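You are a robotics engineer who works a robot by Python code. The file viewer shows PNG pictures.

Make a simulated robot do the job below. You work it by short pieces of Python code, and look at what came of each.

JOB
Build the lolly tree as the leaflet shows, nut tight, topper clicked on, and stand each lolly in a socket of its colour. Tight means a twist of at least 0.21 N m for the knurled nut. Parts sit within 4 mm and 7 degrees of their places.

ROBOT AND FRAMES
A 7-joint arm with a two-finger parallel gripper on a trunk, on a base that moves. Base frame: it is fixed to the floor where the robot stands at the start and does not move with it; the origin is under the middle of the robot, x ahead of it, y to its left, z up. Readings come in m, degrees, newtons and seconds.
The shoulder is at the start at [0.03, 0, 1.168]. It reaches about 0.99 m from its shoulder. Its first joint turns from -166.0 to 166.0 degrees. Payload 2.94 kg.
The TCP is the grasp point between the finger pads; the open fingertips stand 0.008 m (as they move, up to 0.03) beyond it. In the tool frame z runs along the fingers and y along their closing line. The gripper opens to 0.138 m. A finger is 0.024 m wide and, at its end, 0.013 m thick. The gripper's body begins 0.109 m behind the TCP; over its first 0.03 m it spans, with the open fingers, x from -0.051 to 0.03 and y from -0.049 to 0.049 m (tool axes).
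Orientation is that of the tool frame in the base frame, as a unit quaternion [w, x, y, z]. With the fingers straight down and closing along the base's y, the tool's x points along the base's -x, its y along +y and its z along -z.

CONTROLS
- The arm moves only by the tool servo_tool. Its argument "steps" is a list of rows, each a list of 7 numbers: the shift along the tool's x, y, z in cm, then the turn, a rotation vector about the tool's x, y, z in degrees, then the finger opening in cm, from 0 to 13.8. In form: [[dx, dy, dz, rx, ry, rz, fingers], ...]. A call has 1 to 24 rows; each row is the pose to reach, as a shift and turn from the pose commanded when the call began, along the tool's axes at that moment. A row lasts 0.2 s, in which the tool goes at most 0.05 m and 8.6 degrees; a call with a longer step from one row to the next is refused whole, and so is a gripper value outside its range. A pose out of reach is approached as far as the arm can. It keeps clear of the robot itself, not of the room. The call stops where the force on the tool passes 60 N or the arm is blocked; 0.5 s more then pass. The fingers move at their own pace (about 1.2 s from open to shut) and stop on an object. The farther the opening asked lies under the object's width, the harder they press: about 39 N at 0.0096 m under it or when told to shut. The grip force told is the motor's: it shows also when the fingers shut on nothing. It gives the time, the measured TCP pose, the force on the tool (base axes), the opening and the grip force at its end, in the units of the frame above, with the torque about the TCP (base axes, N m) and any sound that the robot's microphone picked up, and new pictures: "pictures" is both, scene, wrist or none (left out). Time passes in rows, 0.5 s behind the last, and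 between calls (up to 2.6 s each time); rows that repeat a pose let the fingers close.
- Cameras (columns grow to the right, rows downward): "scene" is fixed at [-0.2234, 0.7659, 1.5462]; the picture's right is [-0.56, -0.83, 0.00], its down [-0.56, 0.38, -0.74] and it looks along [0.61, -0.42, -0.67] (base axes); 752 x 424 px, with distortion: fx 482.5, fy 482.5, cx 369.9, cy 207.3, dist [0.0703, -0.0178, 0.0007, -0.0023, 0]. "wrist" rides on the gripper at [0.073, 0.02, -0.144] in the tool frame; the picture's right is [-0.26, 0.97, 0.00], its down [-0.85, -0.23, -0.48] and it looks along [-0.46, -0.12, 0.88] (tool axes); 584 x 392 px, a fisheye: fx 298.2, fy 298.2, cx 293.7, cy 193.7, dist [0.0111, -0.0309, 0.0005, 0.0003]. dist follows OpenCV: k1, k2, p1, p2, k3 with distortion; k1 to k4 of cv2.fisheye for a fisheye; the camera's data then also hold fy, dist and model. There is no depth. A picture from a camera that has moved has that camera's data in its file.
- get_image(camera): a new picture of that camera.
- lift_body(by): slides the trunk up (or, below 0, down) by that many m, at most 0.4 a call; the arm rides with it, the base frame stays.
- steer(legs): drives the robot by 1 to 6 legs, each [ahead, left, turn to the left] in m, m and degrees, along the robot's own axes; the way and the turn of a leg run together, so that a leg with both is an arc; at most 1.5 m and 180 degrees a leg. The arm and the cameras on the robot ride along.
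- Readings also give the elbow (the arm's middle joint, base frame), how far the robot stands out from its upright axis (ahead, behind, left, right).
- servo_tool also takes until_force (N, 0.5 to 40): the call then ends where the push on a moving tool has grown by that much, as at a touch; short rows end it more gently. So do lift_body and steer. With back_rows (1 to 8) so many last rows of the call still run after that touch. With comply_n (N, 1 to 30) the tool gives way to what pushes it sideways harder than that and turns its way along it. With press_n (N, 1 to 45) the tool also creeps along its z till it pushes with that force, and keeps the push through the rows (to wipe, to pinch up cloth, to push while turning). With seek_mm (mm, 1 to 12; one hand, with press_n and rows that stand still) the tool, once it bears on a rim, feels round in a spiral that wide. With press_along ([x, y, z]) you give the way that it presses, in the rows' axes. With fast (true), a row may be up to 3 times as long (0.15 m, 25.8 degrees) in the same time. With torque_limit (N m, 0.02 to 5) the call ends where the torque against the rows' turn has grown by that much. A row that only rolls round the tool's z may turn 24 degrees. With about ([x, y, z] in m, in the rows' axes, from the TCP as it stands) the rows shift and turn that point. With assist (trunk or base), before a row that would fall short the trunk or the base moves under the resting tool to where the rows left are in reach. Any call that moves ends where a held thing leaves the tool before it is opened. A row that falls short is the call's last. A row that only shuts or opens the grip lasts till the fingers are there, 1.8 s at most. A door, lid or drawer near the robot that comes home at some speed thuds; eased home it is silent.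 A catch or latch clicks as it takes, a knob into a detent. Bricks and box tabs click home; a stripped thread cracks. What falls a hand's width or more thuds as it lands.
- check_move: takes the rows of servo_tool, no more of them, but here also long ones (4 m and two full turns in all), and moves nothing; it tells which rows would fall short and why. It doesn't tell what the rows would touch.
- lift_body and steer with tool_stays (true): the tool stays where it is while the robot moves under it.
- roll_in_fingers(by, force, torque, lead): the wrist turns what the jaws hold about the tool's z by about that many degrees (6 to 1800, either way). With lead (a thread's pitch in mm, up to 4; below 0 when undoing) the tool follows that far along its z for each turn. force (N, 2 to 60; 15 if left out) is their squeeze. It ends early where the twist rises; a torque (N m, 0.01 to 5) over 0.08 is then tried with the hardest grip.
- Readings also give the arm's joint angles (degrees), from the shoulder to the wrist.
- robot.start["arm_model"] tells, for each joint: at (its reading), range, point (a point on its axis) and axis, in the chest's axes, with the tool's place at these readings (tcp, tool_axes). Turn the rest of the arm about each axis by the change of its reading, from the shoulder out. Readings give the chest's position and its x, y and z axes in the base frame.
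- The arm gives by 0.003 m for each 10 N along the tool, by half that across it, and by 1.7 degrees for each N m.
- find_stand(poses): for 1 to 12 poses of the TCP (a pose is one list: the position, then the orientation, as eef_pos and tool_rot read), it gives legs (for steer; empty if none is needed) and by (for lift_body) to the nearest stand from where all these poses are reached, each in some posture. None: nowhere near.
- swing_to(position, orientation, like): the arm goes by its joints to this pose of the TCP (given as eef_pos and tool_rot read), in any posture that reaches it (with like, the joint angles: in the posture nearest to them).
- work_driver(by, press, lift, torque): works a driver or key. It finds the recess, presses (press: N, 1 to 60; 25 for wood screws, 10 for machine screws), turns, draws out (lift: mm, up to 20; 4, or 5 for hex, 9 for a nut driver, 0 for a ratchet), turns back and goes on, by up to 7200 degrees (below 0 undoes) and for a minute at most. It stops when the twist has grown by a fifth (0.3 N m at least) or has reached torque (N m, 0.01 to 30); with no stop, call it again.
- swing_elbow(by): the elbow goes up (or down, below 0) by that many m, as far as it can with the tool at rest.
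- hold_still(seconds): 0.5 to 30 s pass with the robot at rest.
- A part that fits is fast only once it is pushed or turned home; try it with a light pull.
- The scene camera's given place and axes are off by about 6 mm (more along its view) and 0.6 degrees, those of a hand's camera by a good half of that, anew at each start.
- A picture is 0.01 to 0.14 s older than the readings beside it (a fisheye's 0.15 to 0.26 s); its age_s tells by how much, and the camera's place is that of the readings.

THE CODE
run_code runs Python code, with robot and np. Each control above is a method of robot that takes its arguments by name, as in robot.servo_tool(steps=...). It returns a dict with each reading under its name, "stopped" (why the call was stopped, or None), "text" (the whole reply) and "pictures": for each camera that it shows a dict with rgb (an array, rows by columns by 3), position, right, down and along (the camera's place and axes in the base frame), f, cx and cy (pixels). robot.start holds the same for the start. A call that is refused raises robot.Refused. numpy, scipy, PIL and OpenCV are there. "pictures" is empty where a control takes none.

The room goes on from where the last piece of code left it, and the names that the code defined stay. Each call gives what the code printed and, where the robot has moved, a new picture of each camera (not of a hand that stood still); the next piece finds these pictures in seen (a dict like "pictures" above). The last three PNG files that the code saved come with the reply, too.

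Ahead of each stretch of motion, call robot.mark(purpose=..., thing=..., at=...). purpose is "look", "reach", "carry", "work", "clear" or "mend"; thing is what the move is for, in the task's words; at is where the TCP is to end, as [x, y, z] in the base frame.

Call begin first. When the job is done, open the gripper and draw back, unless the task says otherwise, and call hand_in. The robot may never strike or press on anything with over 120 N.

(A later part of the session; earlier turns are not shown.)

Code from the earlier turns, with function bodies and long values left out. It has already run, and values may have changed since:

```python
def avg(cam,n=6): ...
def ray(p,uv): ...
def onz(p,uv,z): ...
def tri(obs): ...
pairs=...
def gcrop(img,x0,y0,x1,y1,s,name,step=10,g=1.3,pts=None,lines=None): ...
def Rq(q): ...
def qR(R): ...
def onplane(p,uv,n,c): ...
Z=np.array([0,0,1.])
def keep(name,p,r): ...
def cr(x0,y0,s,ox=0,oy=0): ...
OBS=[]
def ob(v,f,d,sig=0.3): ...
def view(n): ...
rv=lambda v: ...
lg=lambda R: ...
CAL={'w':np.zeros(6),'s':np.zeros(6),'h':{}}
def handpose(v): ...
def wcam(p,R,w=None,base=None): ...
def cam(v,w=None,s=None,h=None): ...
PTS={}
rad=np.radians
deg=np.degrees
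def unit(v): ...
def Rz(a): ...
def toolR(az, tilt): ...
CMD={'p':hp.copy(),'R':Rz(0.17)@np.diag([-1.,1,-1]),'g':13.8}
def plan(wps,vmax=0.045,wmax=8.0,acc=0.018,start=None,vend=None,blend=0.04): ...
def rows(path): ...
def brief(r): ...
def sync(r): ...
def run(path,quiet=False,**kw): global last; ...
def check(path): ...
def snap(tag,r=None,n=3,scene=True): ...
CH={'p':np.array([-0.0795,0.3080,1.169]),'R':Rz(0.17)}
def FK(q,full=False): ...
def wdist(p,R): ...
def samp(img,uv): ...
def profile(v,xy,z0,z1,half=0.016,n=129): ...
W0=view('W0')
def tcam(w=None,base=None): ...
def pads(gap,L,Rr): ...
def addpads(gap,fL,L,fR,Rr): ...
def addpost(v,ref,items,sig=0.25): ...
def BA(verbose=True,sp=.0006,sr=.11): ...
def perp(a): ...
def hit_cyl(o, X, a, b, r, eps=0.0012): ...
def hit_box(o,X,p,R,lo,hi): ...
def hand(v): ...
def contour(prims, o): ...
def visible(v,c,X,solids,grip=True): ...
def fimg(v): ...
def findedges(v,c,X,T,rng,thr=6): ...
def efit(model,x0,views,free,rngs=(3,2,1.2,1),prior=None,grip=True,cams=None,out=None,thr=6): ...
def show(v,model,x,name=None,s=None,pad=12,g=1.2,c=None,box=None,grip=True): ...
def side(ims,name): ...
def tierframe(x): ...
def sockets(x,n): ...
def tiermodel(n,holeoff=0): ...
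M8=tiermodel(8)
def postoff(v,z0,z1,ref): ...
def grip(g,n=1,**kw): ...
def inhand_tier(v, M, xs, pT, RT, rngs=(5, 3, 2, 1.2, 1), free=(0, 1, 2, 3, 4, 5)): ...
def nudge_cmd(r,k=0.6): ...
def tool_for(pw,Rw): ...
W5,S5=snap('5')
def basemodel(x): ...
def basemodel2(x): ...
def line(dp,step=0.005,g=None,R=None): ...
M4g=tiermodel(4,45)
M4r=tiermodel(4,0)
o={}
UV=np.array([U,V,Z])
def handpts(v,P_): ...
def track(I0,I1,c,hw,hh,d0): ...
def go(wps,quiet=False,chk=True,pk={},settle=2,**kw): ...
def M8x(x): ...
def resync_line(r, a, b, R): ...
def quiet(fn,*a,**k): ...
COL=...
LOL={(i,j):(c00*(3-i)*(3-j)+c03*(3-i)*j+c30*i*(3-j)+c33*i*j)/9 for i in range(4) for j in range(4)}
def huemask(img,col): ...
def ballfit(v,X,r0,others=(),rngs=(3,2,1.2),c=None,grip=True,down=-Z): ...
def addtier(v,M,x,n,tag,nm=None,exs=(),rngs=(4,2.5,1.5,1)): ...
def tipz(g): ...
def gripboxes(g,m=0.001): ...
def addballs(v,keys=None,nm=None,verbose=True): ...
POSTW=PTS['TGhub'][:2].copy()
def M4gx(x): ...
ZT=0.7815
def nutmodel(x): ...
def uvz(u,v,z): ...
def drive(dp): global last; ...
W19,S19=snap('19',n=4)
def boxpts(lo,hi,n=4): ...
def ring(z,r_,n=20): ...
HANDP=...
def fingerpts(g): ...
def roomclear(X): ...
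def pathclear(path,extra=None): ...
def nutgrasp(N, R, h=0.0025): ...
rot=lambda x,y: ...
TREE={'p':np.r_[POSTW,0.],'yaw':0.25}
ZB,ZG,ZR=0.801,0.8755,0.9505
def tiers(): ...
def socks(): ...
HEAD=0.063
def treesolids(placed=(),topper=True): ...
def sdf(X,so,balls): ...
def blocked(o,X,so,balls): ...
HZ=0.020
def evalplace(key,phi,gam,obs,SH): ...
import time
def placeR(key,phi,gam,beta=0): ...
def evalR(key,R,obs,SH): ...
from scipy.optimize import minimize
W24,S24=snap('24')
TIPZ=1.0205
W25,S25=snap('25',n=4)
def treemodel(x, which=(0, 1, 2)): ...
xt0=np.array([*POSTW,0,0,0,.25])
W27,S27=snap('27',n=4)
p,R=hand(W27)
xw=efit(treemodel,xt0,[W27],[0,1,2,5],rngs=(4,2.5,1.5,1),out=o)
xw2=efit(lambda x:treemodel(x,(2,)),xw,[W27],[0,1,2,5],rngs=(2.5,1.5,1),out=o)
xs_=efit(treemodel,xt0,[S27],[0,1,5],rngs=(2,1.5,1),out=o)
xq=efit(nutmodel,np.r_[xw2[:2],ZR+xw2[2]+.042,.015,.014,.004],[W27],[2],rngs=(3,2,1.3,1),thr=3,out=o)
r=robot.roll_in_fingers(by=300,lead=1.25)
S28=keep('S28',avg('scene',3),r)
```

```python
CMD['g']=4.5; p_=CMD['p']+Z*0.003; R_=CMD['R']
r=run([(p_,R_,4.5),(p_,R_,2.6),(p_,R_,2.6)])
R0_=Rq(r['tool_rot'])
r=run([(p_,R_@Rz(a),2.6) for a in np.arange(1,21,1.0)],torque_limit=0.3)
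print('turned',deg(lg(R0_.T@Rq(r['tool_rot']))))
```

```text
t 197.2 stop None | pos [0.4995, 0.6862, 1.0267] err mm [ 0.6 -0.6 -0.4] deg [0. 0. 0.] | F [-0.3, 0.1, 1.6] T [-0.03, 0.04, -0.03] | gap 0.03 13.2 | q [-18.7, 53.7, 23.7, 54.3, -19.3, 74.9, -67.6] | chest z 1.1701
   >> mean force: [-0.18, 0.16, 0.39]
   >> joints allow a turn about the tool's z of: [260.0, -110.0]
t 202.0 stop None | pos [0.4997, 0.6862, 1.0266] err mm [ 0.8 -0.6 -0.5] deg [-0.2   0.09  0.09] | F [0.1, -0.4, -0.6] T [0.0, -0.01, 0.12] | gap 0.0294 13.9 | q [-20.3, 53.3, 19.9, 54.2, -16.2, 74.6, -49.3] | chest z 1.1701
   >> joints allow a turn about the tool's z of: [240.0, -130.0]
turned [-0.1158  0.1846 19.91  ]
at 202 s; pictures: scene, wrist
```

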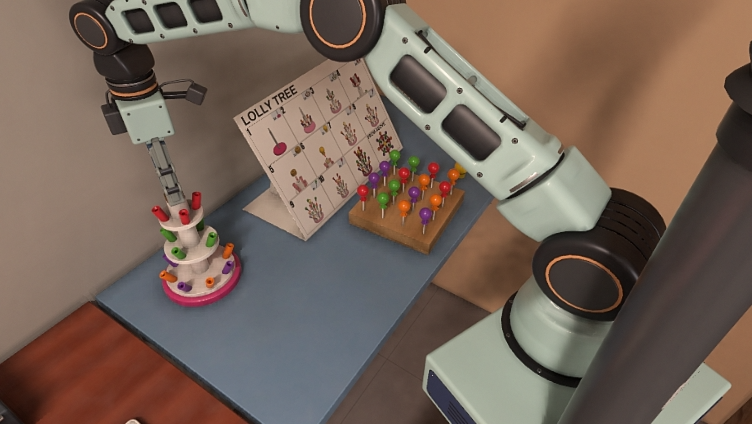

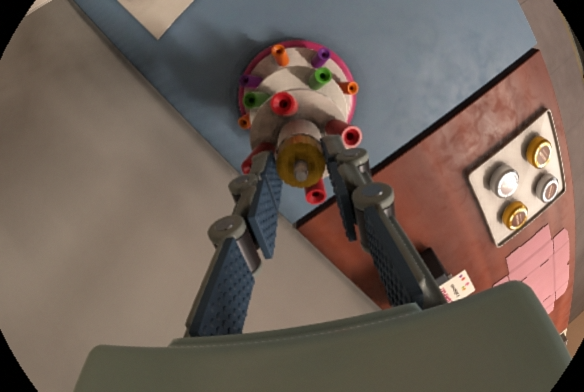

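```python
p_=CMD['p'].copy(); R_=CMD['R']
r=run([(p_,R_,1.8),(p_,R_,1.8)])
R0_=Rq(r['tool_rot'])
r=run([(p_,R_@Rz(a),1.8) for a in np.arange(1,25,1.0)],torque_limit=0.3)
print('turned',deg(lg(R0_.T@Rq(r['tool_rot']))))
S29=keep('S29',avg('scene',3),r); print('tree scene',efit(treemodel,xt0,[S29],[0,1,5],rngs=(2,1.5,1)))
```

```text
t 202.8 stop None | pos [0.4997, 0.6862, 1.0266] err mm [ 0.8 -0.6 -0.5] deg [-0.2   0.09  0.09] | F [-0.4, -0.3, -0.7] T [0.05, -0.11, -0.05] | gap 0.0294 37.1 | q [-20.3, 53.3, 19.9, 54.2, -16.2, 74.6, -49.3] | chest z 1.1701
   >> mean force: [0.05, -0.04, 0.13]
   >> joints allow a turn about the tool's z of: [240.0, -130.0]
t 206.0 stop stopped in row 7: the torque grew by the amount asked; the commanded pose is now the measured one | pos [0.4997, 0.686, 1.0266] err mm [ 0.8 -0.8 -0.5] deg [-0.18 -0.12 18.08] | F [-0.1, 0.3, 0.0] T [0.01, -0.03, -0.05] | gap 0.03 36.8 | q [-20.8, 53.1, 18.8, 54.4, -15.2, 74.3, -43.7] | chest z 1.1701
   >> joints allow a turn about the tool's z of: [240.0, -140.0]
   >> stopped in row 7: the torque grew by the amount asked; the commanded pose is now the measured one
turned [ 0.0913 -0.0802  6.0063]
edges [638] med px 0.2
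tree scene [0.4976 0.6852 0.     0.     0.     0.2482]
at 206 s; pictures: scene, wrist
```

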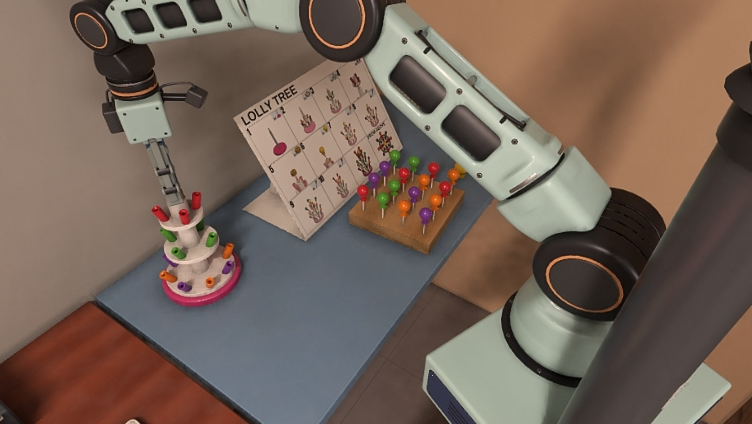

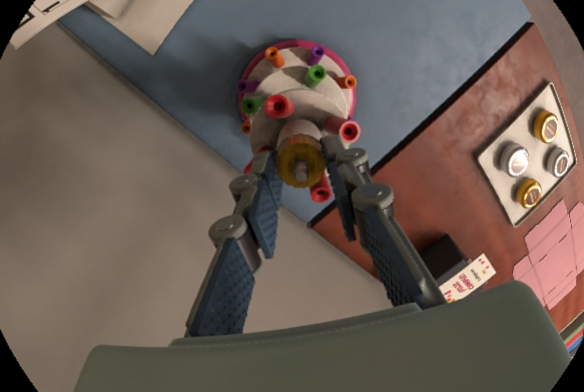

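```python
T0=tri([(cam(S5),pairs['topper'][0]),(cam(W0),pairs['topper'][1])])[0]; print(T0)
ob_=[]
for v in (S5,S19,W0,W24):
    o_=ballfit(v,T0,0.016,[(LOL[q],.0125) for q in LOL],rngs=(3,2,1.5,1.2)); print(v['name'],o_)
    if o_ and v is not S19: ob_.append((cam(v),o_[0]))
print(tri(ob_)); 
c=cam(S5); d=ray(c,ob_[0][1]); print([ (z,onz(c,ob_[0][1],z)) for z in (.805,.81,.815)])
side([gcrop(S5['rgb'],445,152,480,187,18,None,5,1.2),gcrop(W0['rgb'],180,258,215,293,18,None,5,1.5)],'a.png')
```

```text
[0.4558 0.0245 0.8079]
S5 (array([461.3705, 166.2387]), np.float64(0.01748166316059232), np.int64(34), np.float64(0.012973357043195575))
S19 (array([461.3664, 166.1949]), np.float64(0.017449999595309396), np.int64(34), np.float64(0.07421621868148698))
W0 (array([196.1898, 278.8109]), np.float64(0.017965968364736906), np.int64(40), np.float64(0.09127068820243238))
W24 (array([12.8214, 94.5055]), np.float64(0.017721427457936444), np.int64(37), np.float64(0.09860269674826413))
(array([0.4539, 0.0267, 0.8098]), [array([0.3, 0. ]), array([0.4, 0. ]), array([-0.1,  0.2])])
[(0.805, array([0.4589, 0.0225, 0.805 ])), (0.81, array([0.4543, 0.0275, 0.81  ])), (0.815, array([0.4497, 0.0324, 0.815 ]))]
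at 206 s; pictures: a.png
```

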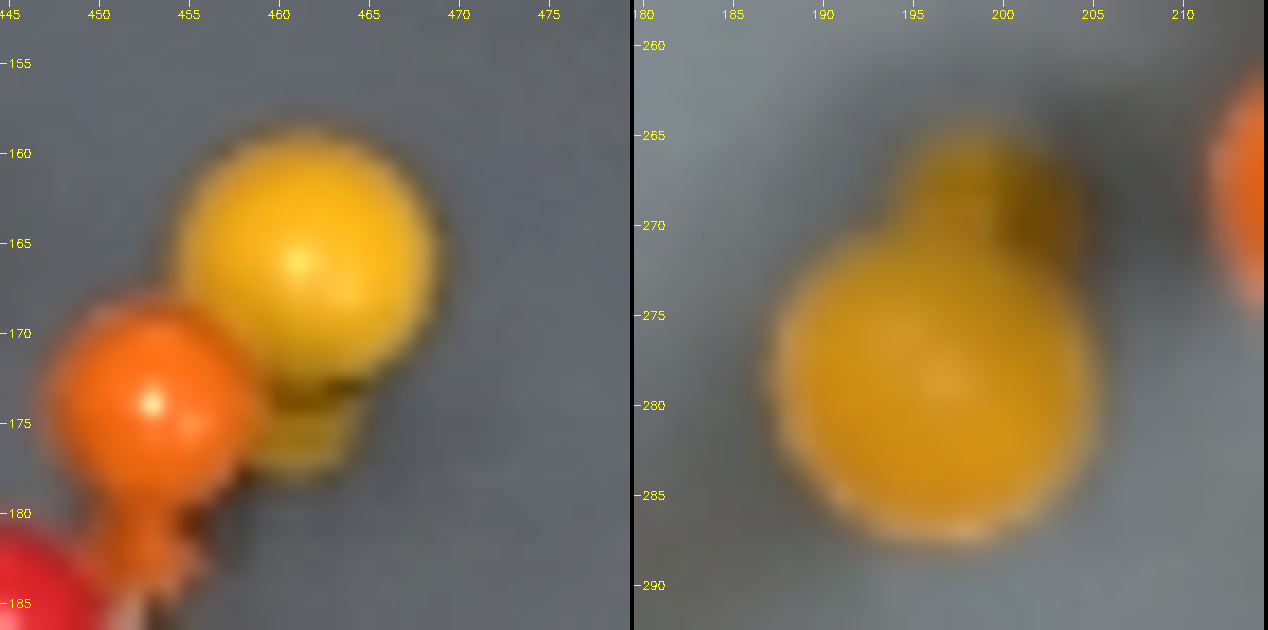

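```python
sync(r); CMD['g']=1.8
TOP=np.array([0.4532,0.028,0.8112]); Rt=toolR(-5,0)
robot.mark(purpose='clear',thing='nut',at=(CMD['p']+Z*0.06).tolist())
r=grip(4.5,1,quiet=True)
az0=deg(np.arctan2(CMD['R'][1,1],CMD['R'][0,1]))-90; print(az0)
robot.mark(purpose='reach',thing='topper',at=(TOP+Z*0.018).tolist())
w=[(CMD['p']+Z*0.06,toolR(az0,0),4.6),(np.array([0.45,0.50,1.08]),toolR(45,0),5.0),(np.array([0.445,0.12,0.99]),toolR(5,0),5.2),(TOP+Z*0.07,Rt,5.2)]
path=plan(w); print(len(path),pathclear(path))
r=go(w)
W30,S30=snap('30'); p,R=hand(W30)
def topmodel(x):
    c=np.array(x[:3]); a=rv([rad(x[3]),rad(x[4]),0])@Z; b=c-a*x[6]
    return [('s',c,x[5],60),('c',b,a,x[7],24),('y',b,c-a*.015,x[7],4)],[(b,c,x[7]),(c-a*x[5]*.7,c+a*x[5]*.7,x[5]*.7)]
o_=ballfit(W30,TOP,0.0178,rngs=(8,5,3,1.5,1.2),down=np.zeros(3)); print(o_)
print(tri(ob_+[(cam(W30),o_[0])]),(p-CMD['p'])*1e3)
gcrop(W30['rgb'],250,90,350,190,8,'a.png',10,1.3)
```

```text
80.18296854724798
20 {'wall': 0.0624, 'tan': 0.1603, 'leaf': 0.104, 'table': 0.07}
t 211.3 stop None | pos [0.4559, 0.0275, 0.8791] err mm [ 2.7 -0.5 -2.1] deg [ 0.33 -0.24  0.07] | F [0.5, -0.2, 0.7] T [-0.01, 0.0, 0.02] | gap 0.0518 0.1 | q [31.0, 57.6, -3.7, 69.2, 4.3, 53.3, -30.6] | chest z 1.1701
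   >> mean force: [0.18, -0.11, 0.06]
   >> joints allow a turn about the tool's z of: [230.0, -170.0]
(array([297.8854, 140.1232]), np.float64(0.017819084867028157), np.int64(48), np.float64(0.10416468859335026))
(array([0.4536, 0.0273, 0.8103]), [array([0.2, 0. ]), array([0.5, 0. ]), array([-0.1,  0.1]), array([-0.5, -0.2])]) [ 2.0427 -0.288  -1.7476]
at 211 s; pictures: scene, wrist, a.png
```

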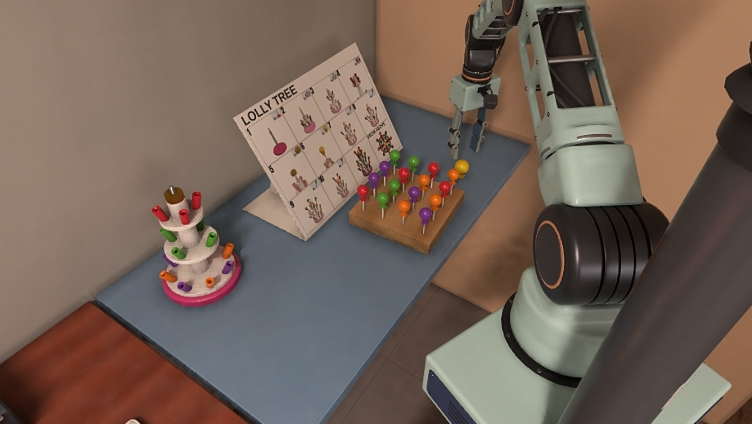

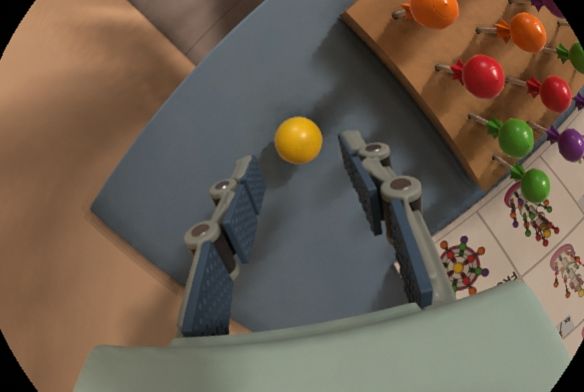

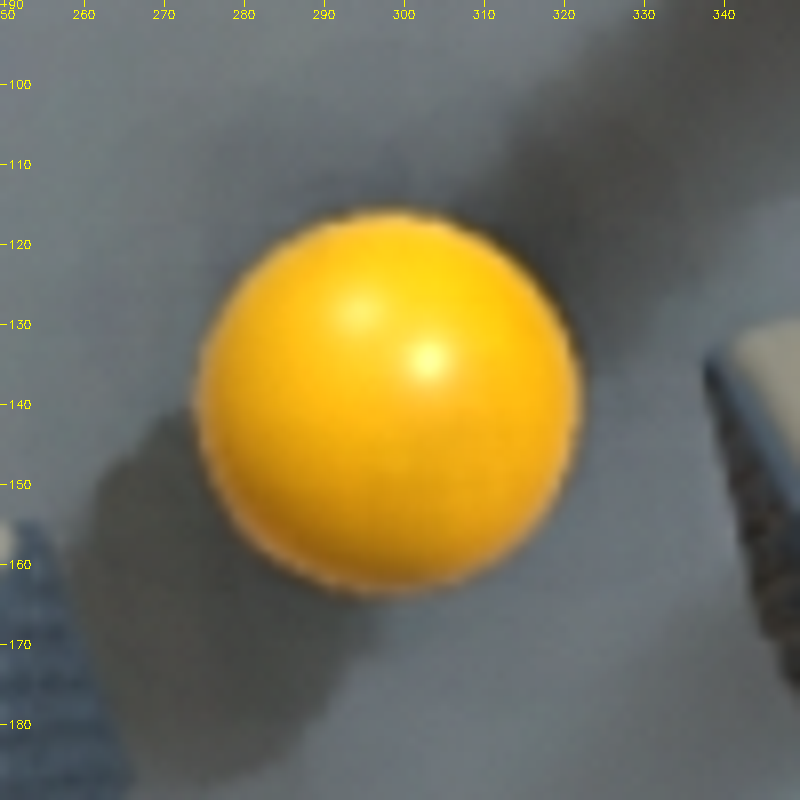

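```python
TOP=onz(cam(W30),o_[0],0.8105); print(TOP)
CMD['p']=p.copy(); CMD['R']=rv(0.7*lg(R@CMD['R'].T))@CMD['R']
pg=TOP-Rt@[0,0.0003,0.016]
path=plan([(pg,Rt,4.8)],vmax=0.03,acc=0.01); r=run(path+[path[-1],(pg,Rt,2.4),(pg,Rt,2.4)])
W31,S31=snap('31'); p,R=hand(W31)
o_=ballfit(W31,TOP,0.018,rngs=(5,3,1.5,1.2),down=np.zeros(3)); X=onz(cam(W31),o_[0],0.8105); print(o_,X,R.T@(X-p)*1e3)
side([gcrop(W31['rgb'],250,120,360,230,6,None,10,1.3),gcrop(S31['rgb'],440,140,485,185,14,None,5,1.3),gcrop(S30['rgb'],440,140,485,185,14,None,5,1.3)],'a.png')
```

```text
[0.4538 0.0276 0.8105]
t 214.0 stop None | pos [0.4542, 0.028, 0.8263] err mm [ 0.4  0.7 -0.2] deg [ 0.11 -0.    0.07] | F [-0.4, -0.1, -0.4] T [0.0, 0.0, 0.0] | gap 0.0355 36.8 | q [31.0, 62.8, -3.6, 68.3, 4.2, 48.9, -30.5] | chest z 1.1701
   >> mean force: [0.02, 0.13, -0.11]
   >> joints allow a turn about the tool's z of: [230.0, -170.0]
(array([301.1952, 168.9487]), np.float64(0.017532935405540597), np.int64(46), np.float64(0.2603992848394315)) [0.4538 0.0283 0.8105] [ 0.5817  0.5631 16.823 ]
at 214 s; pictures: scene, wrist, a.png
```

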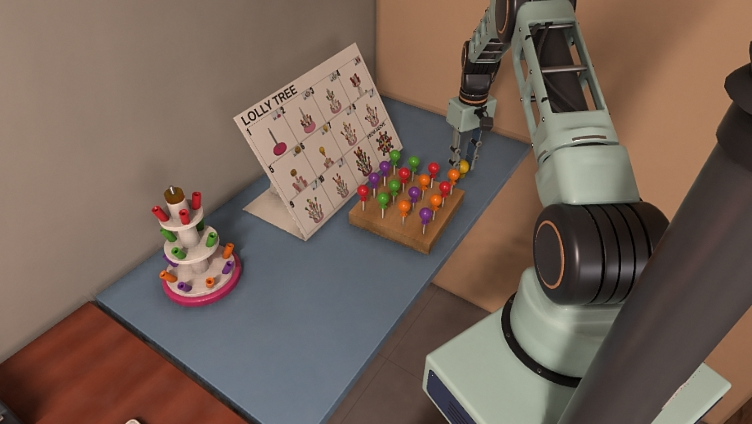

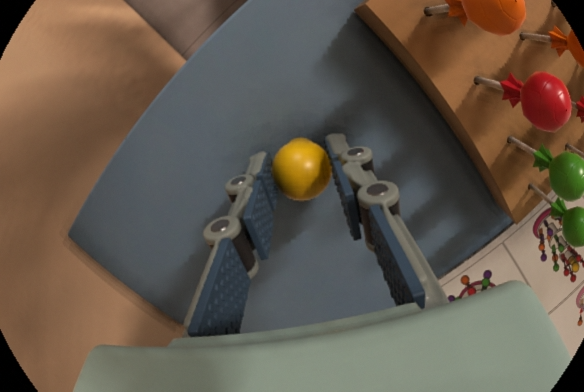

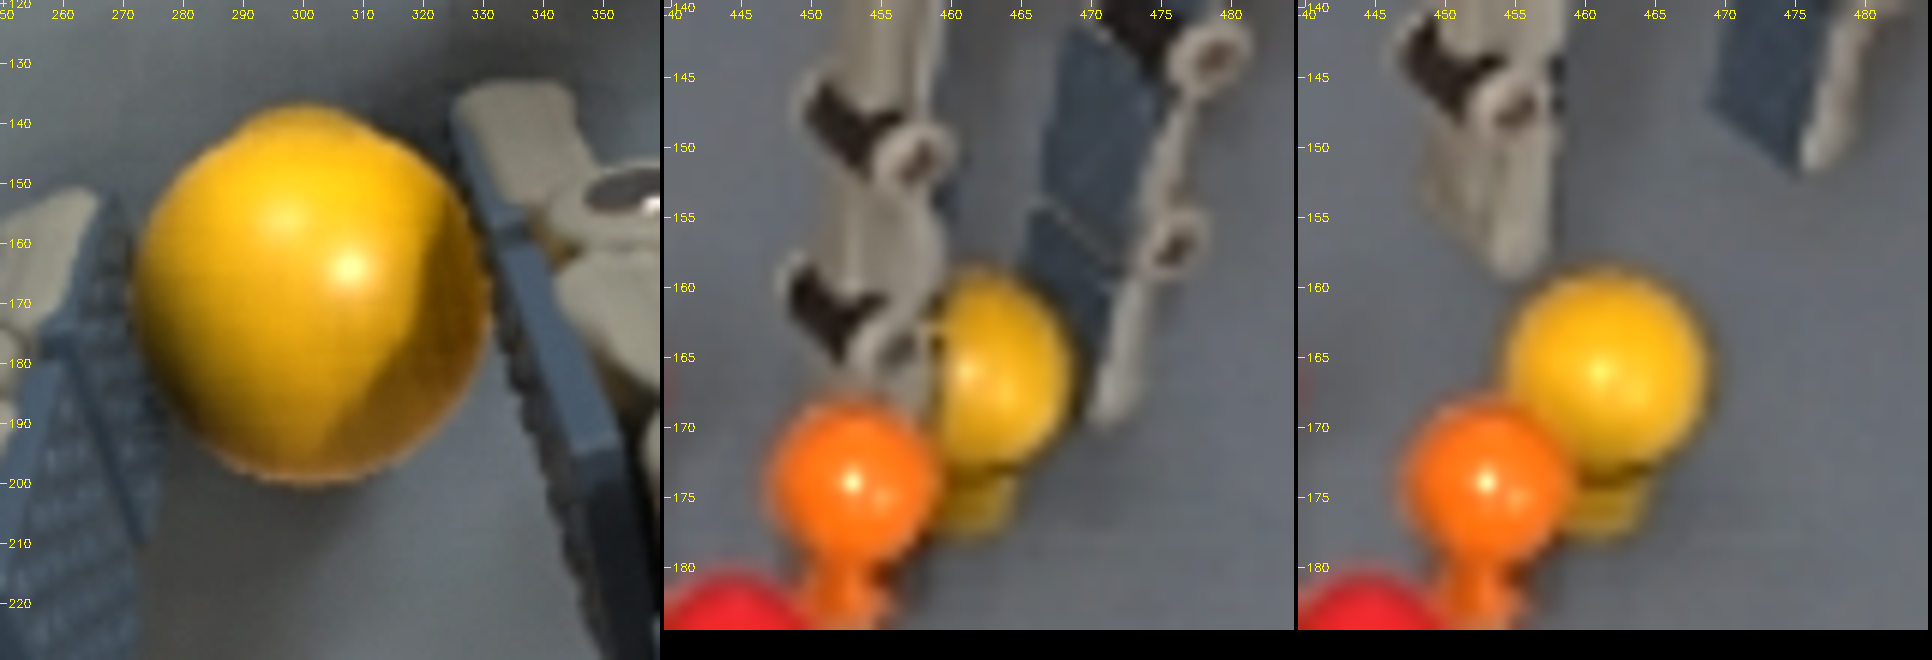

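```python
tT=np.array([0.0005,0.0,0.0458]); Rv=toolR(25,0); AXW=np.array([0.4982,0.6854])
pt=np.r_[AXW,TIPZ+0.010]-Rv@tT
robot.mark(purpose='carry',thing='topper',at=(pt-Z*0.024).tolist())
w=[(CMD['p']+Z*0.13,Rt,2.4),(np.array([0.45,0.40,1.07]),toolR(15,0),2.4),(pt+[-0.008,-0.04,0.022],Rv,2.4),(pt,Rv,2.4)]
print(pathclear(plan(w)))
r=go(w,pk=dict(vmax=0.046,acc=0.015))
W32,S32=snap('32',n=4); p,R=hand(W32); print('hand-cmd',(p-CMD['p'])*1e3,deg(lg(R@CMD['R'].T)))
cb=p+R@[0.0005,0.0003,0.0168]
o_=ballfit(W32,cb,0.018,rngs=(3,1.5,1.2),down=np.zeros(3)); X=onz(cam(W32),o_[0],cb[2]); print('ball wrist',o_[0],X)
EXS=[(cb-Z*.029,cb,.0105),(cb-Z*.012,cb+Z*.012,.0175),(np.r_[POSTW,.9925],np.r_[POSTW,1.0065],.0155)]
xw2=efit(lambda x:treemodel(x,(2,)),xt0,[W32],[0,1,5],rngs=(4,2.5,1.5,1),out=o); print('red tier wrist',xw2)
xw=efit(treemodel,xt0,[W32],[0,1,5],rngs=(4,2.5,1.5,1),out=o); print('tree wrist',xw)
xtp=efit(topmodel,[*X,0,0,.018,.029,.010],[S32],[0,1,3,4,7],rngs=(2,1.3,1),out=o,prior=lambda y:y[3:5]/3); print('topper scene',xtp,o['sd'])
side([show(W32,treemodel,xw,s=6),show(S32,topmodel,xtp,s=12,box=(145,145,200,215))],'a.png')
```

```text
{'wall': 0.0622, 'tan': 0.1594, 'leaf': 0.112, 'table': 0.0263}
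t 218.7 stop None | pos [0.4969, 0.6854, 1.0748] err mm [-1.8 -0.2 -1.5] deg [0.04 0.36 0.07] | F [1.0, 0.2, 0.5] T [0.03, -0.01, 0.01] | gap 0.0355 37.1 | q [-25.8, 50.5, 8.5, 49.4, -6.4, 80.6, 7.2] | chest z 1.1701
   >> mean force: [-0.1, 0.26, 0.07]
   >> joints allow a turn about the tool's z of: [180.0, -190.0]
hand-cmd [-1.8462 -0.5135 -0.4435] [ 0.1187  0.3194 -0.0217]
ball wrist [301.0372 169.4593] [0.4963 0.6854 1.0591]
edges [164] med px 0.3
red tier wrist [0.4977 0.6844 0.     0.     0.     0.0832]
edges [425] med px 0.31
tree wrist [0.4977 0.6844 0.     0.     0.     0.1192]
edges [56] med px 0.21
topper scene [ 0.4936  0.6872  1.0591 -2.2256  0.5869  0.018   0.029   0.0102] [0.0004 0.0002 0.     0.6099 1.6601 0.     0.     0.0002]
at 219 s; pictures: scene, wrist, a.png
```

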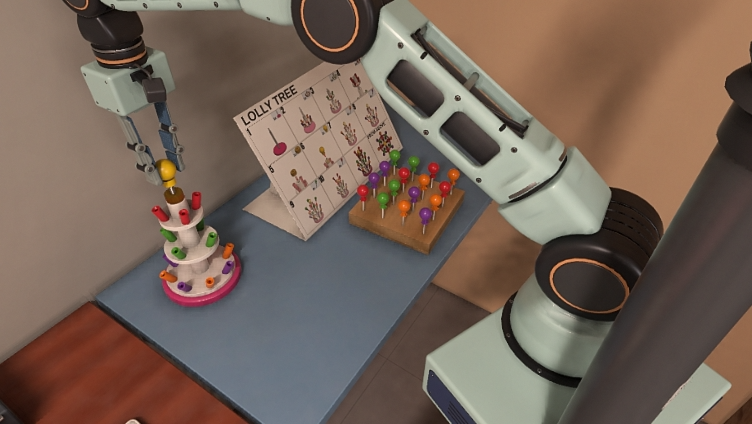

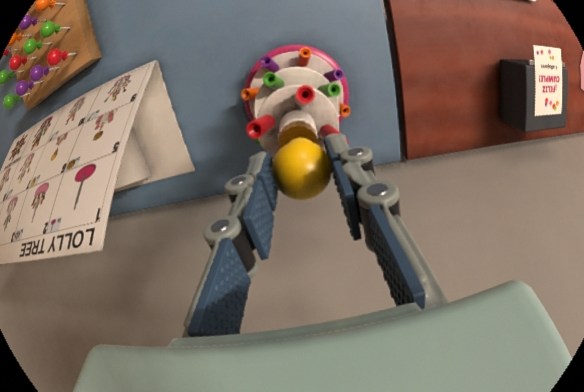

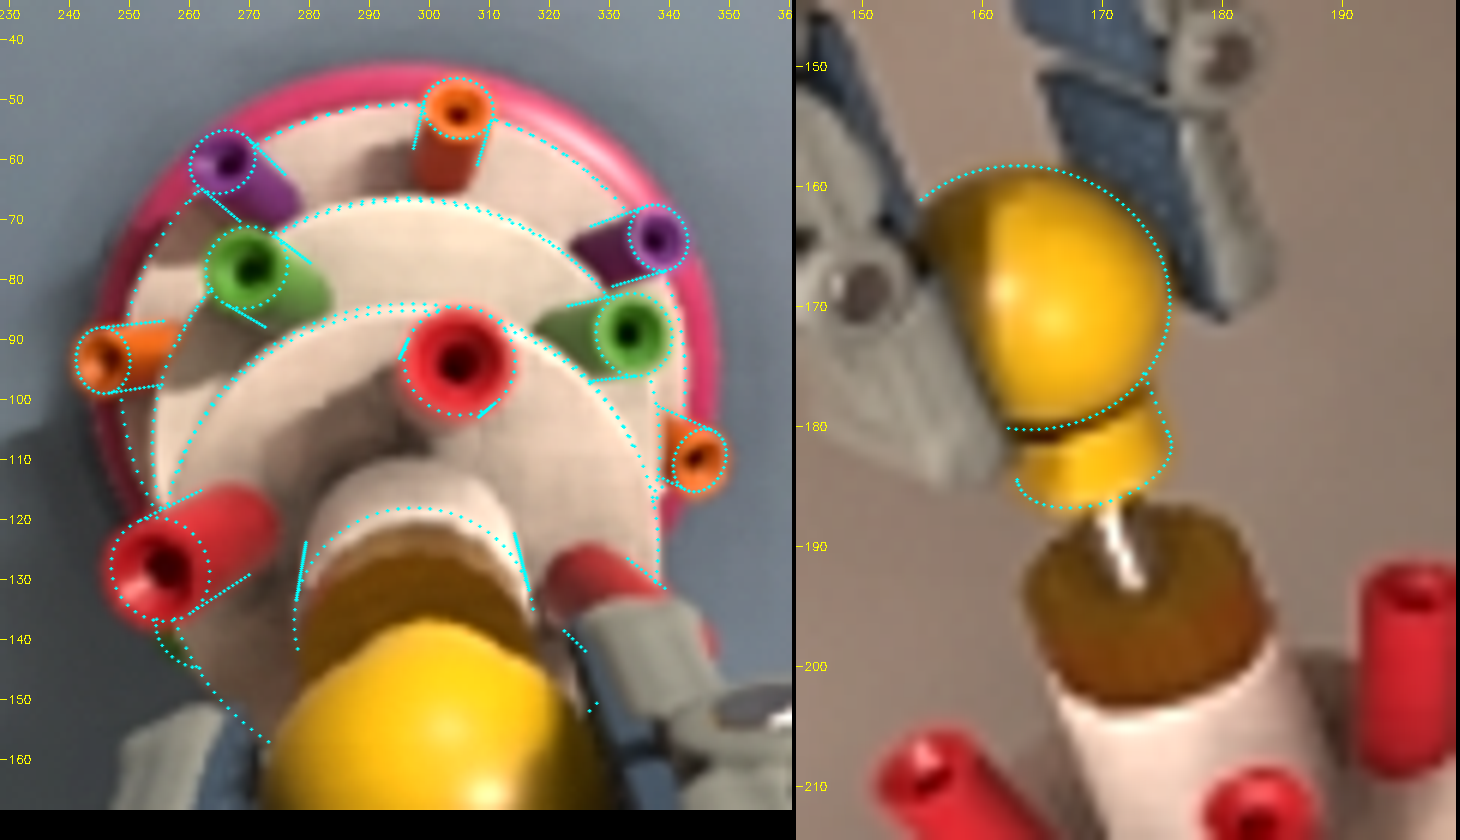

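```python
Rc=rv(rad(np.array([-0.1,-0.3,0])))@CMD['R']; pc=CMD['p']+CMD['R']@[0,0,.017]-Rc@[0,0,.017]+[0.0017,-0.0009,0]
r=run([(pc-Z*d,Rc,2.4) for d in np.arange(0.003,0.0271,0.002)],until_force=4)
if r['stopped']: resync_line(r,pc,pc-Z,Rc)
print('neck bottom',np.array(r['eef_pos'])+Rq(r['tool_rot'])@tT)
```

```text
t 221.6 stop stopped in row 12: the force on the tool changed by as much as was asked; the commanded pose now lies on the row's line, as far along as the tool got | pos [0.4974, 0.6856, 1.0558] err mm [-2.9  0.9  6.5] deg [-0.01  0.28 -0.04] | F [-0.6, -0.8, 0.2] T [0.06, 0.02, 0.0] | gap 0.0355 36.4 | q [-25.8, 51.1, 8.3, 51.4, -6.7, 77.8, 7.4] | chest z 1.1701
   >> joints allow a turn about the tool's z of: [180.0, -190.0]
   >> heard: snap
   >> stopped in row 12: the force on the tool changed by as much as was asked; the commanded pose now lies on the row's line, as far along as the tool got
neck bottom [0.497  0.6853 1.01  ]
at 222 s; pictures: scene, wrist
```

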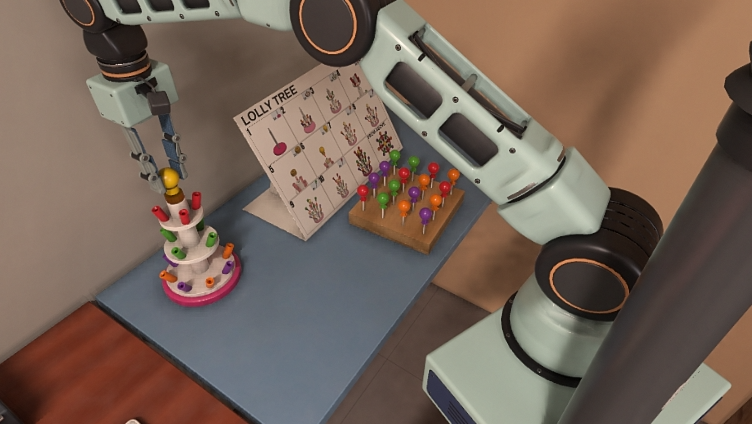

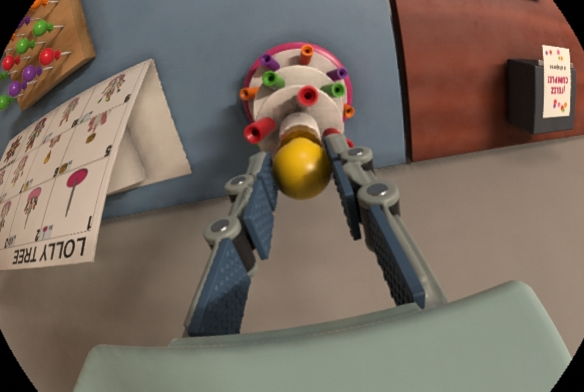

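```python
robot.mark(purpose='work',thing='topper',at=(CMD['p']-Z*0.002).tolist())
pc=CMD['p'].copy()
r=run([(pc-Z*d,Rc,2.4) for d in np.arange(0.001,0.0081,0.0007)],until_force=10)
if r['stopped']: resync_line(r,pc,pc-Z,Rc)
print('neck bottom',np.array(r['eef_pos'])+Rq(r['tool_rot'])@tT, CMD['p']-pc)
W33,S33=snap('33')
pc=CMD['p'].copy()
r=run([(pc+Z*0.0005,Rc,2.4)]+[(pc+Z*0.001,Rc,2.4)]*3)
print('neck bottom',np.array(r['eef_pos'])+Rq(r['tool_rot'])@tT)
W34,S34=snap('34')
side([gcrop(S33['rgb'],150,155,200,215,12,None,10,1.3),gcrop(S34['rgb'],150,155,200,215,12,None,10,1.3)],'a.png')
```

```text
t 224.0 stop stopped in row 10: the force on the tool changed by as much as was asked; the commanded pose now lies on the row's line, as far along as the tool got | pos [0.4975, 0.6856, 1.0558] err mm [-2.8  0.9  8. ] deg [-0.01  0.28 -0.04] | F [-0.9, -1.3, 2.2] T [0.03, 0.03, 0.01] | gap 0.0355 36.4 | q [-25.8, 51.3, 8.3, 51.1, -6.7, 78.0, 7.4] | chest z 1.17
   >> joints allow a turn about the tool's z of: [180.0, -190.0]
   >> stopped in row 10: the force on the tool changed by as much as was asked; the commanded pose now lies on the row's line, as far along as the tool got
neck bottom [0.4971 0.6853 1.01  ] [0. 0. 0.]
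t 224.9 stop None | pos [0.4974, 0.6856, 1.0558] err mm [-2.9  0.9 -1. ] deg [-0.01  0.28 -0.04] | F [0.4, -0.1, 1.4] T [0.01, 0.06, 0.03] | gap 0.0355 36.9 | q [-25.8, 51.1, 8.3, 51.4, -6.7, 77.8, 7.4] | chest z 1.1701
   >> mean force: [-0.42, -0.6, 0.07]
   >> joints allow a turn about the tool's z of: [180.0, -190.0]
neck bottom [0.497  0.6853 1.01  ]
at 225 s; pictures: scene, wrist, a.png
```

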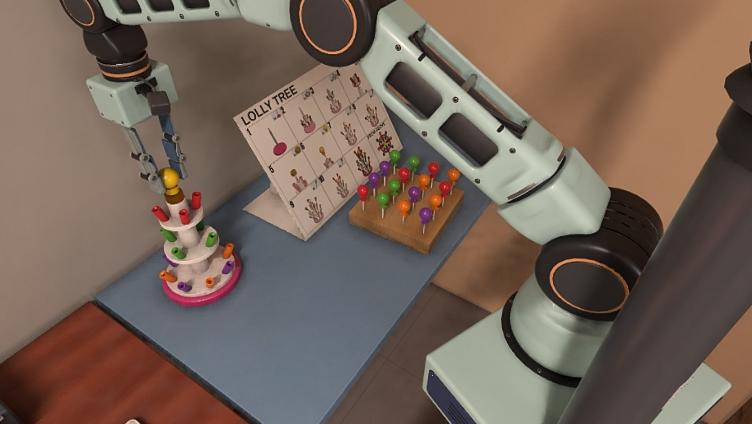

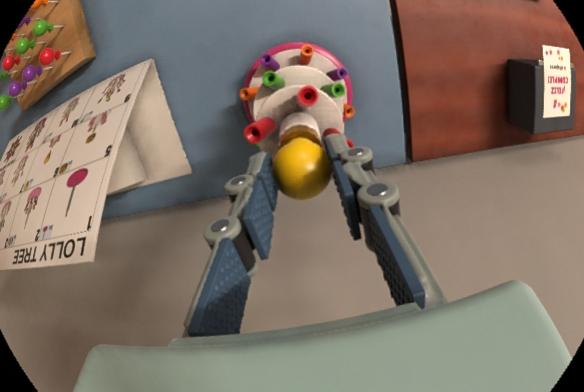

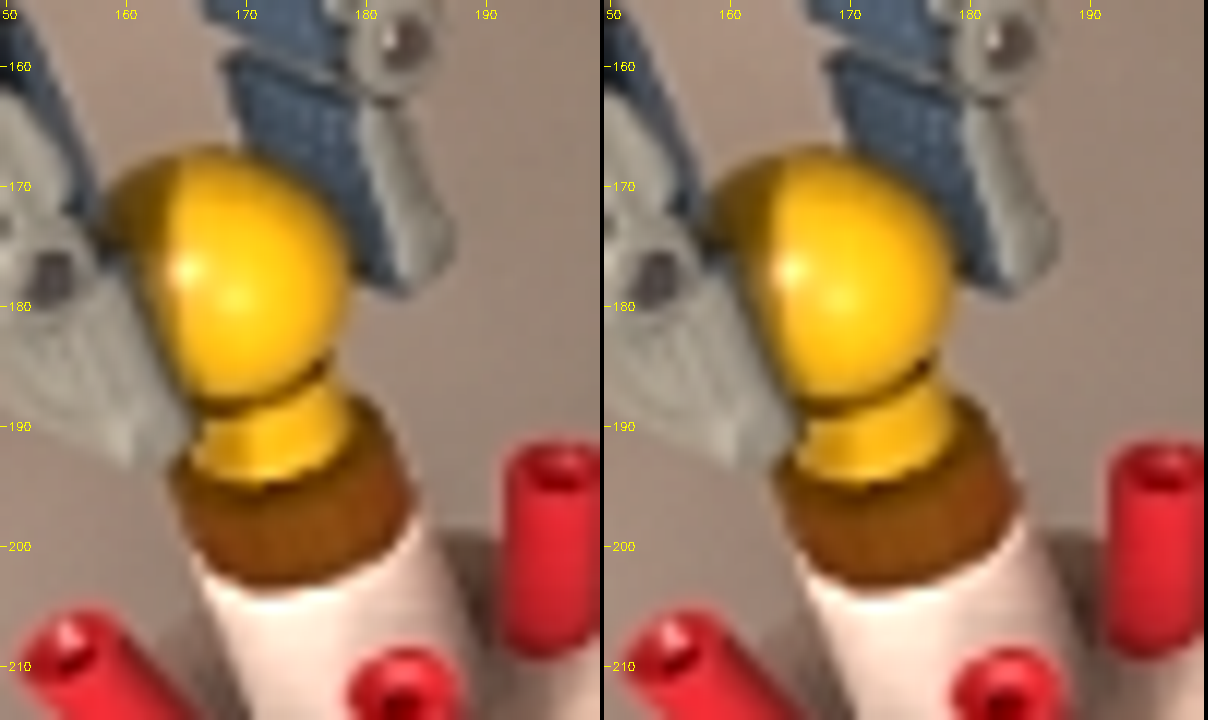

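```python
r=run([(pc+Z*0.0017,Rc,2.4)]+[(pc+Z*0.0024,Rc,2.4)]*3)
print('neck bottom',np.array(r['eef_pos'])+Rq(r['tool_rot'])@tT)
```

```text
t 225.8 stop None | pos [0.4975, 0.6856, 1.0558] err mm [-2.8  0.9 -2.4] deg [-0.01  0.28 -0.04] | F [-0.7, -1.3, -3.8] T [0.1, 0.02, -0.02] | gap 0.0355 36.5 | q [-25.8, 51.1, 8.3, 51.5, -6.7, 77.8, 7.4] | chest z 1.17
   >> mean force: [0.13, -0.44, -3.7]
   >> joints allow a turn about the tool's z of: [180.0, -190.0]
neck bottom [0.4971 0.6853 1.01  ]
at 226 s; pictures: scene, wrist
```

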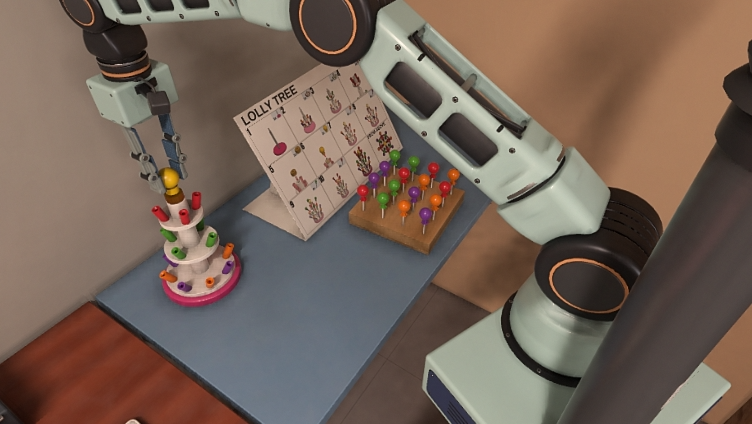

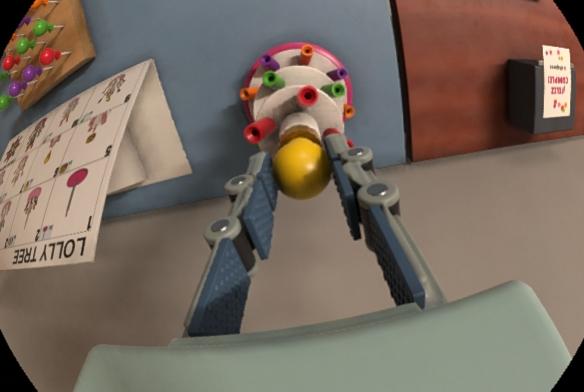

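```python
def treesolids(placed=(),topper=True):
    b,g,r_=tiers(); P_=TREE['p']; so=M8(b)[1]+M4g(g)[1]+M4r(r_)[1]+[(P_+Z*ZT,P_+Z*ZB,.075),(P_+Z*.99,P_+Z*1.007,.015),(P_+Z*1.0,P_+Z*1.03,.0102)]
    balls=[(P_+Z*1.039,.018)]; S=socks()
    for k in placed:
        m,a=S[k]; so+=[(m,m+a*HEAD,.002),(m+a*(HEAD-.027),m+a*HEAD,.008)]; balls.append((m+a*HEAD,.0125))
    return so,balls
ZBLK=0.8115
def blocksolids(keys):
    so=[];balls=[]
    for k in keys:
        c=LOL[k]; so+=[(c-Z*.062,c,.002),(c-Z*.027,c,.008)]; balls.append((c,.0125))
    return so,balls
# refresh the heads' places with the settled views
for v in (W24,W30,W31,W32): addballs(v)
for v,tag in ((W25,'TR'),(W32,'TR')): pass
BA(sp=.0006,sr=.1,verbose=False); print(CAL['w'][:3]*1e3,deg(CAL['w'][3:]),PTS['TGhub'])
for k in LOL:
    if 'L%d%d'%k in PTS: LOL[k]=PTS['L%d%d'%k].copy()
    print(k,COL[k[0]][k[1]],LOL[k],sum(o[1]=='L%d%d'%k for o in OBS))
```

```text
W24 14 12.66
W30 5 12.98
W31 0 
W32 5 12.76
[-1.8858 -4.8493 -1.6907] [ 0.1543 -0.2804 -0.0405] [0.498  0.6849 0.9506]
(0, 0) purple [0.3185 0.2598 0.8735] 3
(0, 1) orange [0.3623 0.2818 0.8741] 4
(0, 2) green [0.4077 0.304  0.8738] 5
(0, 3) red [0.4524 0.3261 0.8738] 4
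(1, 0) orange [0.3397 0.2132 0.8721] 3
(1, 1) purple [0.3851 0.2377 0.8746] 3
(1, 2) green [0.4284 0.2593 0.8749] 2
(1, 3) purple [0.4751 0.2814 0.8737] 4
(2, 0) red [0.3625 0.1695 0.8731] 3
(2, 1) orange [0.4067 0.1921 0.8743] 4
(2, 2) red [0.4516 0.2142 0.874 ] 3
(2, 3) purple [0.4965 0.2371 0.8744] 3
(3, 0) orange [0.3828 0.1265 0.8754] 2
(3, 1) red [0.4288 0.1476 0.8739] 4
(3, 2) green [0.4742 0.1698 0.874 ] 3
(3, 3) green [0.5188 0.1917 0.874 ] 4
at 226 s; pictures: none, as the robot has not moved
```

```python
keys=list(LOL); A_=np.array([[1,i,j] for i,j in keys],float); Bm=np.array([LOL[k] for k in keys])
ZH=0.874
for k in keys:  # put each head on z=ZH along the mean line of sight
    d=unit(np.mean([unit(LOL[k]-cam(view(o[0]))['position']) for o in OBS if o[1]=='L%d%d'%k],0)); LOL[k]=LOL[k]+d*(ZH-LOL[k][2])/d[2]
Bm=np.array([LOL[k] for k in keys]); co=np.linalg.lstsq(A_,Bm,rcond=None)[0]; print(co,np.round((Bm-A_@co)[:,:2]*1e3,1).T)
SH=CH['p']+CH['R']@[0.03,0,0]; SH[2]=1.17; print(UV@SH)
def azof(R): return (deg(np.arctan2(R[1,1],R[0,1]))-90+180)%360-180
def pickR(sT,az):
    # tool orientation with the stick (sT in tool axes, towards the head) upright and the closing line at az+90
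    R0=np.diag([-1.,1,-1]); s0=R0@sT; ax=np.cross(s0,Z); n=np.linalg.norm(ax); R=rv(ax/n*np.arctan2(n,s0@Z))@R0 if n>1e-9 else R0
    return Rz(az-azof(R))@R
FP36=fingerpts(.036); HP36=np.vstack([HANDP,FP36])
def chestclear(X):
    Y=(X-CH['p'])@CH['R']; q=np.abs(Y-[-0.012,0,-0.30])-[0.11,0.17,0.16]
    d=np.linalg.norm(np.maximum(q,0),axis=1); return min(d.min(),(np.hypot(Y[:,0]-.03,Y[:,1])-.09).min())
def evalpick(k,R,left):
    p=LOL[k]-R[:,2]*HZ; X=np.vstack([HP36@R.T+p,HP36@R.T+p-R[:,2]*.03]); so,balls=blocksolids([q for q in left if q!=k])
    low=X[X[:,2]<.93]; c=sdf(low,so,balls).min() if so else .05
    rc=roomclear(X); rc['table']-=.03
    wd=[np.linalg.norm(q-.272*R[:,2]-SH) for q in(p,p-R[:,2]*.05,p+Z*.11)]
    return dict(lol=c,room=min(rc.values()),chest=chestclear(X),wmin=min(wd),wmax=max(wd))
ORDER=[('orange',a) for a in(180,0,90,270)]+[('purple',a) for a in(45,315,135,225)]+[('green',a) for a in(45,315,135,225)]+[('red',a) for a in(0,90,270,180)]
def bestplace(key,placed,starts=None):
    obs=treesolids(placed)
    def cost(x):
        R=placeR(key,*x); e=evalR(key,R,obs,SH); sT=R.T@socks()[key][1]
        return -(min(e['room'],e['tree'],.02)-max(0,e['wmax']-.672)*.5-max(0,.34-e['wmin'])+.008*e['vis']-max(0,abs(e['ys'])-12)*.002-abs(e['ys'])*5e-5-max(0,x[1]-50)*.002-max(0,15-x[1])*.001-x[1]*4e-5-(abs(e['azy']-15)/60)**2*.002-max(0,e['tilt']-42)*2e-4)
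    if starts is None:
        G=[(ph,ga,0) for ga in(15,28,42) for ph in range(-180,180,20) if abs(azof(placeR(key,ph,ga))-20)<90]; G.sort(key=cost); starts=G[:2]
    best=min((minimize(cost,s,method='Nelder-Mead',options=dict(initial_simplex=np.array(s)+np.r_[[[0,0,0]],np.eye(3)*8],maxfev=60)) for s in starts),key=lambda s:s.fun)
    return best.x,evalR(key,placeR(key,*best.x),obs,SH)
_S=socks(); socks_slow=socks
def socks(): return _S
PLACE={}; t0=time.time()
for n,key in enumerate(ORDER):
    x,e=bestplace(key,ORDER[:n],{('orange',0):[(-138,44,16)],('purple',45):[(144,46,-12)]}.get(key)); PLACE[key]=x
    print(key,np.round(x),{k:round(float(v),3) for k,v in e.items()})
print(time.time()-t0)
```

```text
[[ 0.3176  0.2597  0.874 ]
 [ 0.0221 -0.0448 -0.    ]
 [ 0.045   0.0222 -0.    ]] [[ 0.7 -0.1 -0.  -0.2 -1.   0.7 -0.4  0.3  0.1  0.1 -0.2  0.   0.  -0.2  0.3 -0. ]
 [ 0.4 -0.2  0.1  0.  -0.4  0.3 -0.4  0.2  0.1 -0.3 -0.2  0.1  0.2  0.2  0.1 -0.1]]
[0.0711 0.3657 1.17  ]
('orange', 180) [25. 15. -0.] {'wmax': 0.402, 'wmin': 0.39, 'room': 0.087, 'tree': 0.028, 'vis': 1.0, 'tilt': 41.999, 'azy': 23.075, 'ys': -0.007}
('orange', 0) [-137.   44.   18.] {'wmax': 0.669, 'wmin': 0.657, 'room': 0.016, 'tree': 0.016, 'vis': 1.0, 'tilt': 28.561, 'azy': 21.489, 'ys': 11.959}
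('orange', 90) [134.  25.  -0.] {'wmax': 0.672, 'wmin': 0.662, 'room': 0.067, 'tree': 0.02, 'vis': 1.0, 'tilt': 20.515, 'azy': 47.718, 'ys': -0.126}
('orange', 270) [-76.  15.  -0.] {'wmax': 0.5, 'wmin': 0.497, 'room': 0.04, 'tree': 0.02, 'vis': 1.0, 'tilt': 34.614, 'azy': 16.356, 'ys': -0.026}
('purple', 45) [143.  48. -13.] {'wmax': 0.672, 'wmin': 0.659, 'room': 0.019, 'tree': 0.015, 'vis': 1.0, 'tilt': 29.638, 'azy': 24.652, 'ys': -9.716}
('purple', 315) [-148.   30.    0.] {'wmax': 0.621, 'wmin': 0.614, 'room': 0.021, 'tree': 0.02, 'vis': 1.0, 'tilt': 15.698, 'azy': -15.703, 'ys': 0.024}
('purple', 135) [36. 15. -0.] {'wmax': 0.592, 'wmin': 0.592, 'room': 0.085, 'tree': 0.02, 'vis': 1.0, 'tilt': 40.975, 'azy': -11.519, 'ys': -0.035}
('purple', 225) [-33.  15.   0.] {'wmax': 0.371, 'wmin': 0.356, 'room': 0.086, 'tree': 0.022, 'vis': 1.0, 'tilt': 41.315, 'azy': 15.256, 'ys': 0.003}
('green', 45) [173.  35.  -3.] {'wmax': 0.672, 'wmin': 0.658, 'room': 0.031, 'tree': 0.02, 'vis': 0.444, 'tilt': 12.978, 'azy': 41.165, 'ys': -1.635}
('green', 315) [-156.   16.   10.] {'wmax': 0.672, 'wmin': 0.663, 'room': 0.044, 'tree': 0.02, 'vis': 1.0, 'tilt': 9.935, 'azy': -32.105, 'ys': 2.692}
('green', 135) [11. 15. -4.] {'wmax': 0.618, 'wmin': 0.615, 'room': 0.128, 'tree': 0.02, 'vis': 1.0, 'tilt': 36.929, 'azy': -31.77, 'ys': -0.955}
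('green', 225) [-13.  16.   1.] {'wmax': 0.409, 'wmin': 0.402, 'room': 0.137, 'tree': 0.02, 'vis': 1.0, 'tilt': 37.579, 'azy': 32.331, 'ys': 0.19}
('red', 0) [-162.   26.   -0.] {'wmax': 0.672, 'wmin': 0.658, 'room': 0.048, 'tree': 0.021, 'vis': 0.778, 'tilt': 11.708, 'azy': 17.218, 'ys': -0.025}
('red', 90) [158.  20.  -0.] {'wmax': 0.669, 'wmin': 0.658, 'room': 0.072, 'tree': 0.02, 'vis': 1.0, 'tilt': 7.94, 'azy': 69.516, 'ys': -0.067}
('red', 270) [-9. 16.  2.] {'wmax': 0.584, 'wmin': 0.579, 'room': 0.1, 'tree': 0.02, 'vis': 1.0, 'tilt': 31.519, 'azy': 79.811, 'ys': 0.556}
('red', 180) [11. 15. -0.] {'wmax': 0.493, 'wmin': 0.491, 'room': 0.162, 'tree': 0.02, 'vis': 1.0, 'tilt': 30.876, 'azy': 10.583, 'ys': -0.003}
30.913504123687744
at 226 s; pictures: none, as the robot has not moved
```

```python
for k,g in zip(keys,A_@co): LOL[k]=0.6*g+0.4*LOL[k]
import itertools
def pickscore(key,k,left,x=None):
    Rp=placeR(key,*(PLACE[key] if x is None else x)); sT=Rp.T@socks()[key][1]; best=None
    for az in range(-64,101,10):
        R=pickR(sT,az); e=evalpick(k,R,left)
        s=min(e['lol'],.008)*2+min(e['room'],.025)+min(e['chest'],.06)*.5-max(0,.31-e['wmin'])-max(0,e['wmax']-.66)-np.linalg.norm(lg(R.T@Rp))*.003
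        if best is None or s>best[0]: best=(s,az,e)
    return best
t0=time.time(); left=list(keys); ASSIGN={}
for ci,col in enumerate(('orange','purple','green','red')):
    ks=[k for k in keys if COL[k[0]][k[1]]==col]; sk=ORDER[4*ci:4*ci+4]
    T_={(a,b):pickscore(a,b,left) for a in sk for b in ks}
    perm=max(itertools.permutations(ks),key=lambda pm:sum(T_[a,b][0] for a,b in zip(sk,pm)))
    for a,b in zip(sk,perm):
        s,az,e=pickscore(a,b,left); ASSIGN[a]=(b,az); left.remove(b); print(a,b,az,{k:round(float(v),3) for k,v in e.items()})
print(time.time()-t0)
```

```text
('orange', 180) (2, 1) -14 {'lol': 0.007, 'room': 0.05, 'chest': 0.261, 'wmin': 0.419, 'wmax': 0.441}
('orange', 0) (3, 0) 66 {'lol': 0.007, 'room': 0.041, 'chest': 0.34, 'wmin': 0.602, 'wmax': 0.624}
('orange', 90) (1, 0) 76 {'lol': 0.007, 'room': 0.049, 'chest': 0.271, 'wmin': 0.465, 'wmax': 0.473}
('orange', 270) (0, 1) -14 {'lol': 0.008, 'room': 0.05, 'chest': 0.194, 'wmin': 0.351, 'wmax': 0.375}
('purple', 45) (0, 0) 46 {'lol': 0.024, 'room': 0.042, 'chest': 0.091, 'wmin': 0.319, 'wmax': 0.334}
('purple', 315) (1, 1) 6 {'lol': 0.014, 'room': 0.048, 'chest': 0.164, 'wmin': 0.317, 'wmax': 0.345}
('purple', 135) (1, 3) -24 {'lol': 0.007, 'room': 0.05, 'chest': 0.307, 'wmin': 0.465, 'wmax': 0.486}
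('purple', 225) (2, 3) -14 {'lol': 0.007, 'room': 0.05, 'chest': 0.335, 'wmin': 0.491, 'wmax': 0.512}
('green', 45) (3, 3) 36 {'lol': 0.013, 'room': 0.047, 'chest': 0.325, 'wmin': 0.51, 'wmax': 0.524}
('green', 315) (3, 2) -14 {'lol': 0.008, 'room': 0.049, 'chest': 0.324, 'wmin': 0.488, 'wmax': 0.509}
('green', 135) (0, 2) -24 {'lol': 0.007, 'room': 0.05, 'chest': 0.24, 'wmin': 0.398, 'wmax': 0.419}
('green', 225) (1, 2) 76 {'lol': 0.011, 'room': 0.05, 'chest': 0.351, 'wmin': 0.513, 'wmax': 0.521}
('red', 0) (0, 3) 16 {'lol': 0.055, 'room': 0.049, 'chest': 0.231, 'wmin': 0.384, 'wmax': 0.411}
('red', 90) (2, 0) 66 {'lol': 0.023, 'room': 0.049, 'chest': 0.29, 'wmin': 0.484, 'wmax': 0.491}
('red', 270) (2, 2) 76 {'lol': 0.044, 'room': 0.05, 'chest': 0.385, 'wmin': 0.552, 'wmax': 0.56}
('red', 180) (3, 1) 6 {'lol': 0.05, 'room': 0.05, 'chest': 0.276, 'wmin': 0.469, 'wmax': 0.488}
5.445678234100342
at 226 s; pictures: none, as the robot has not moved
```

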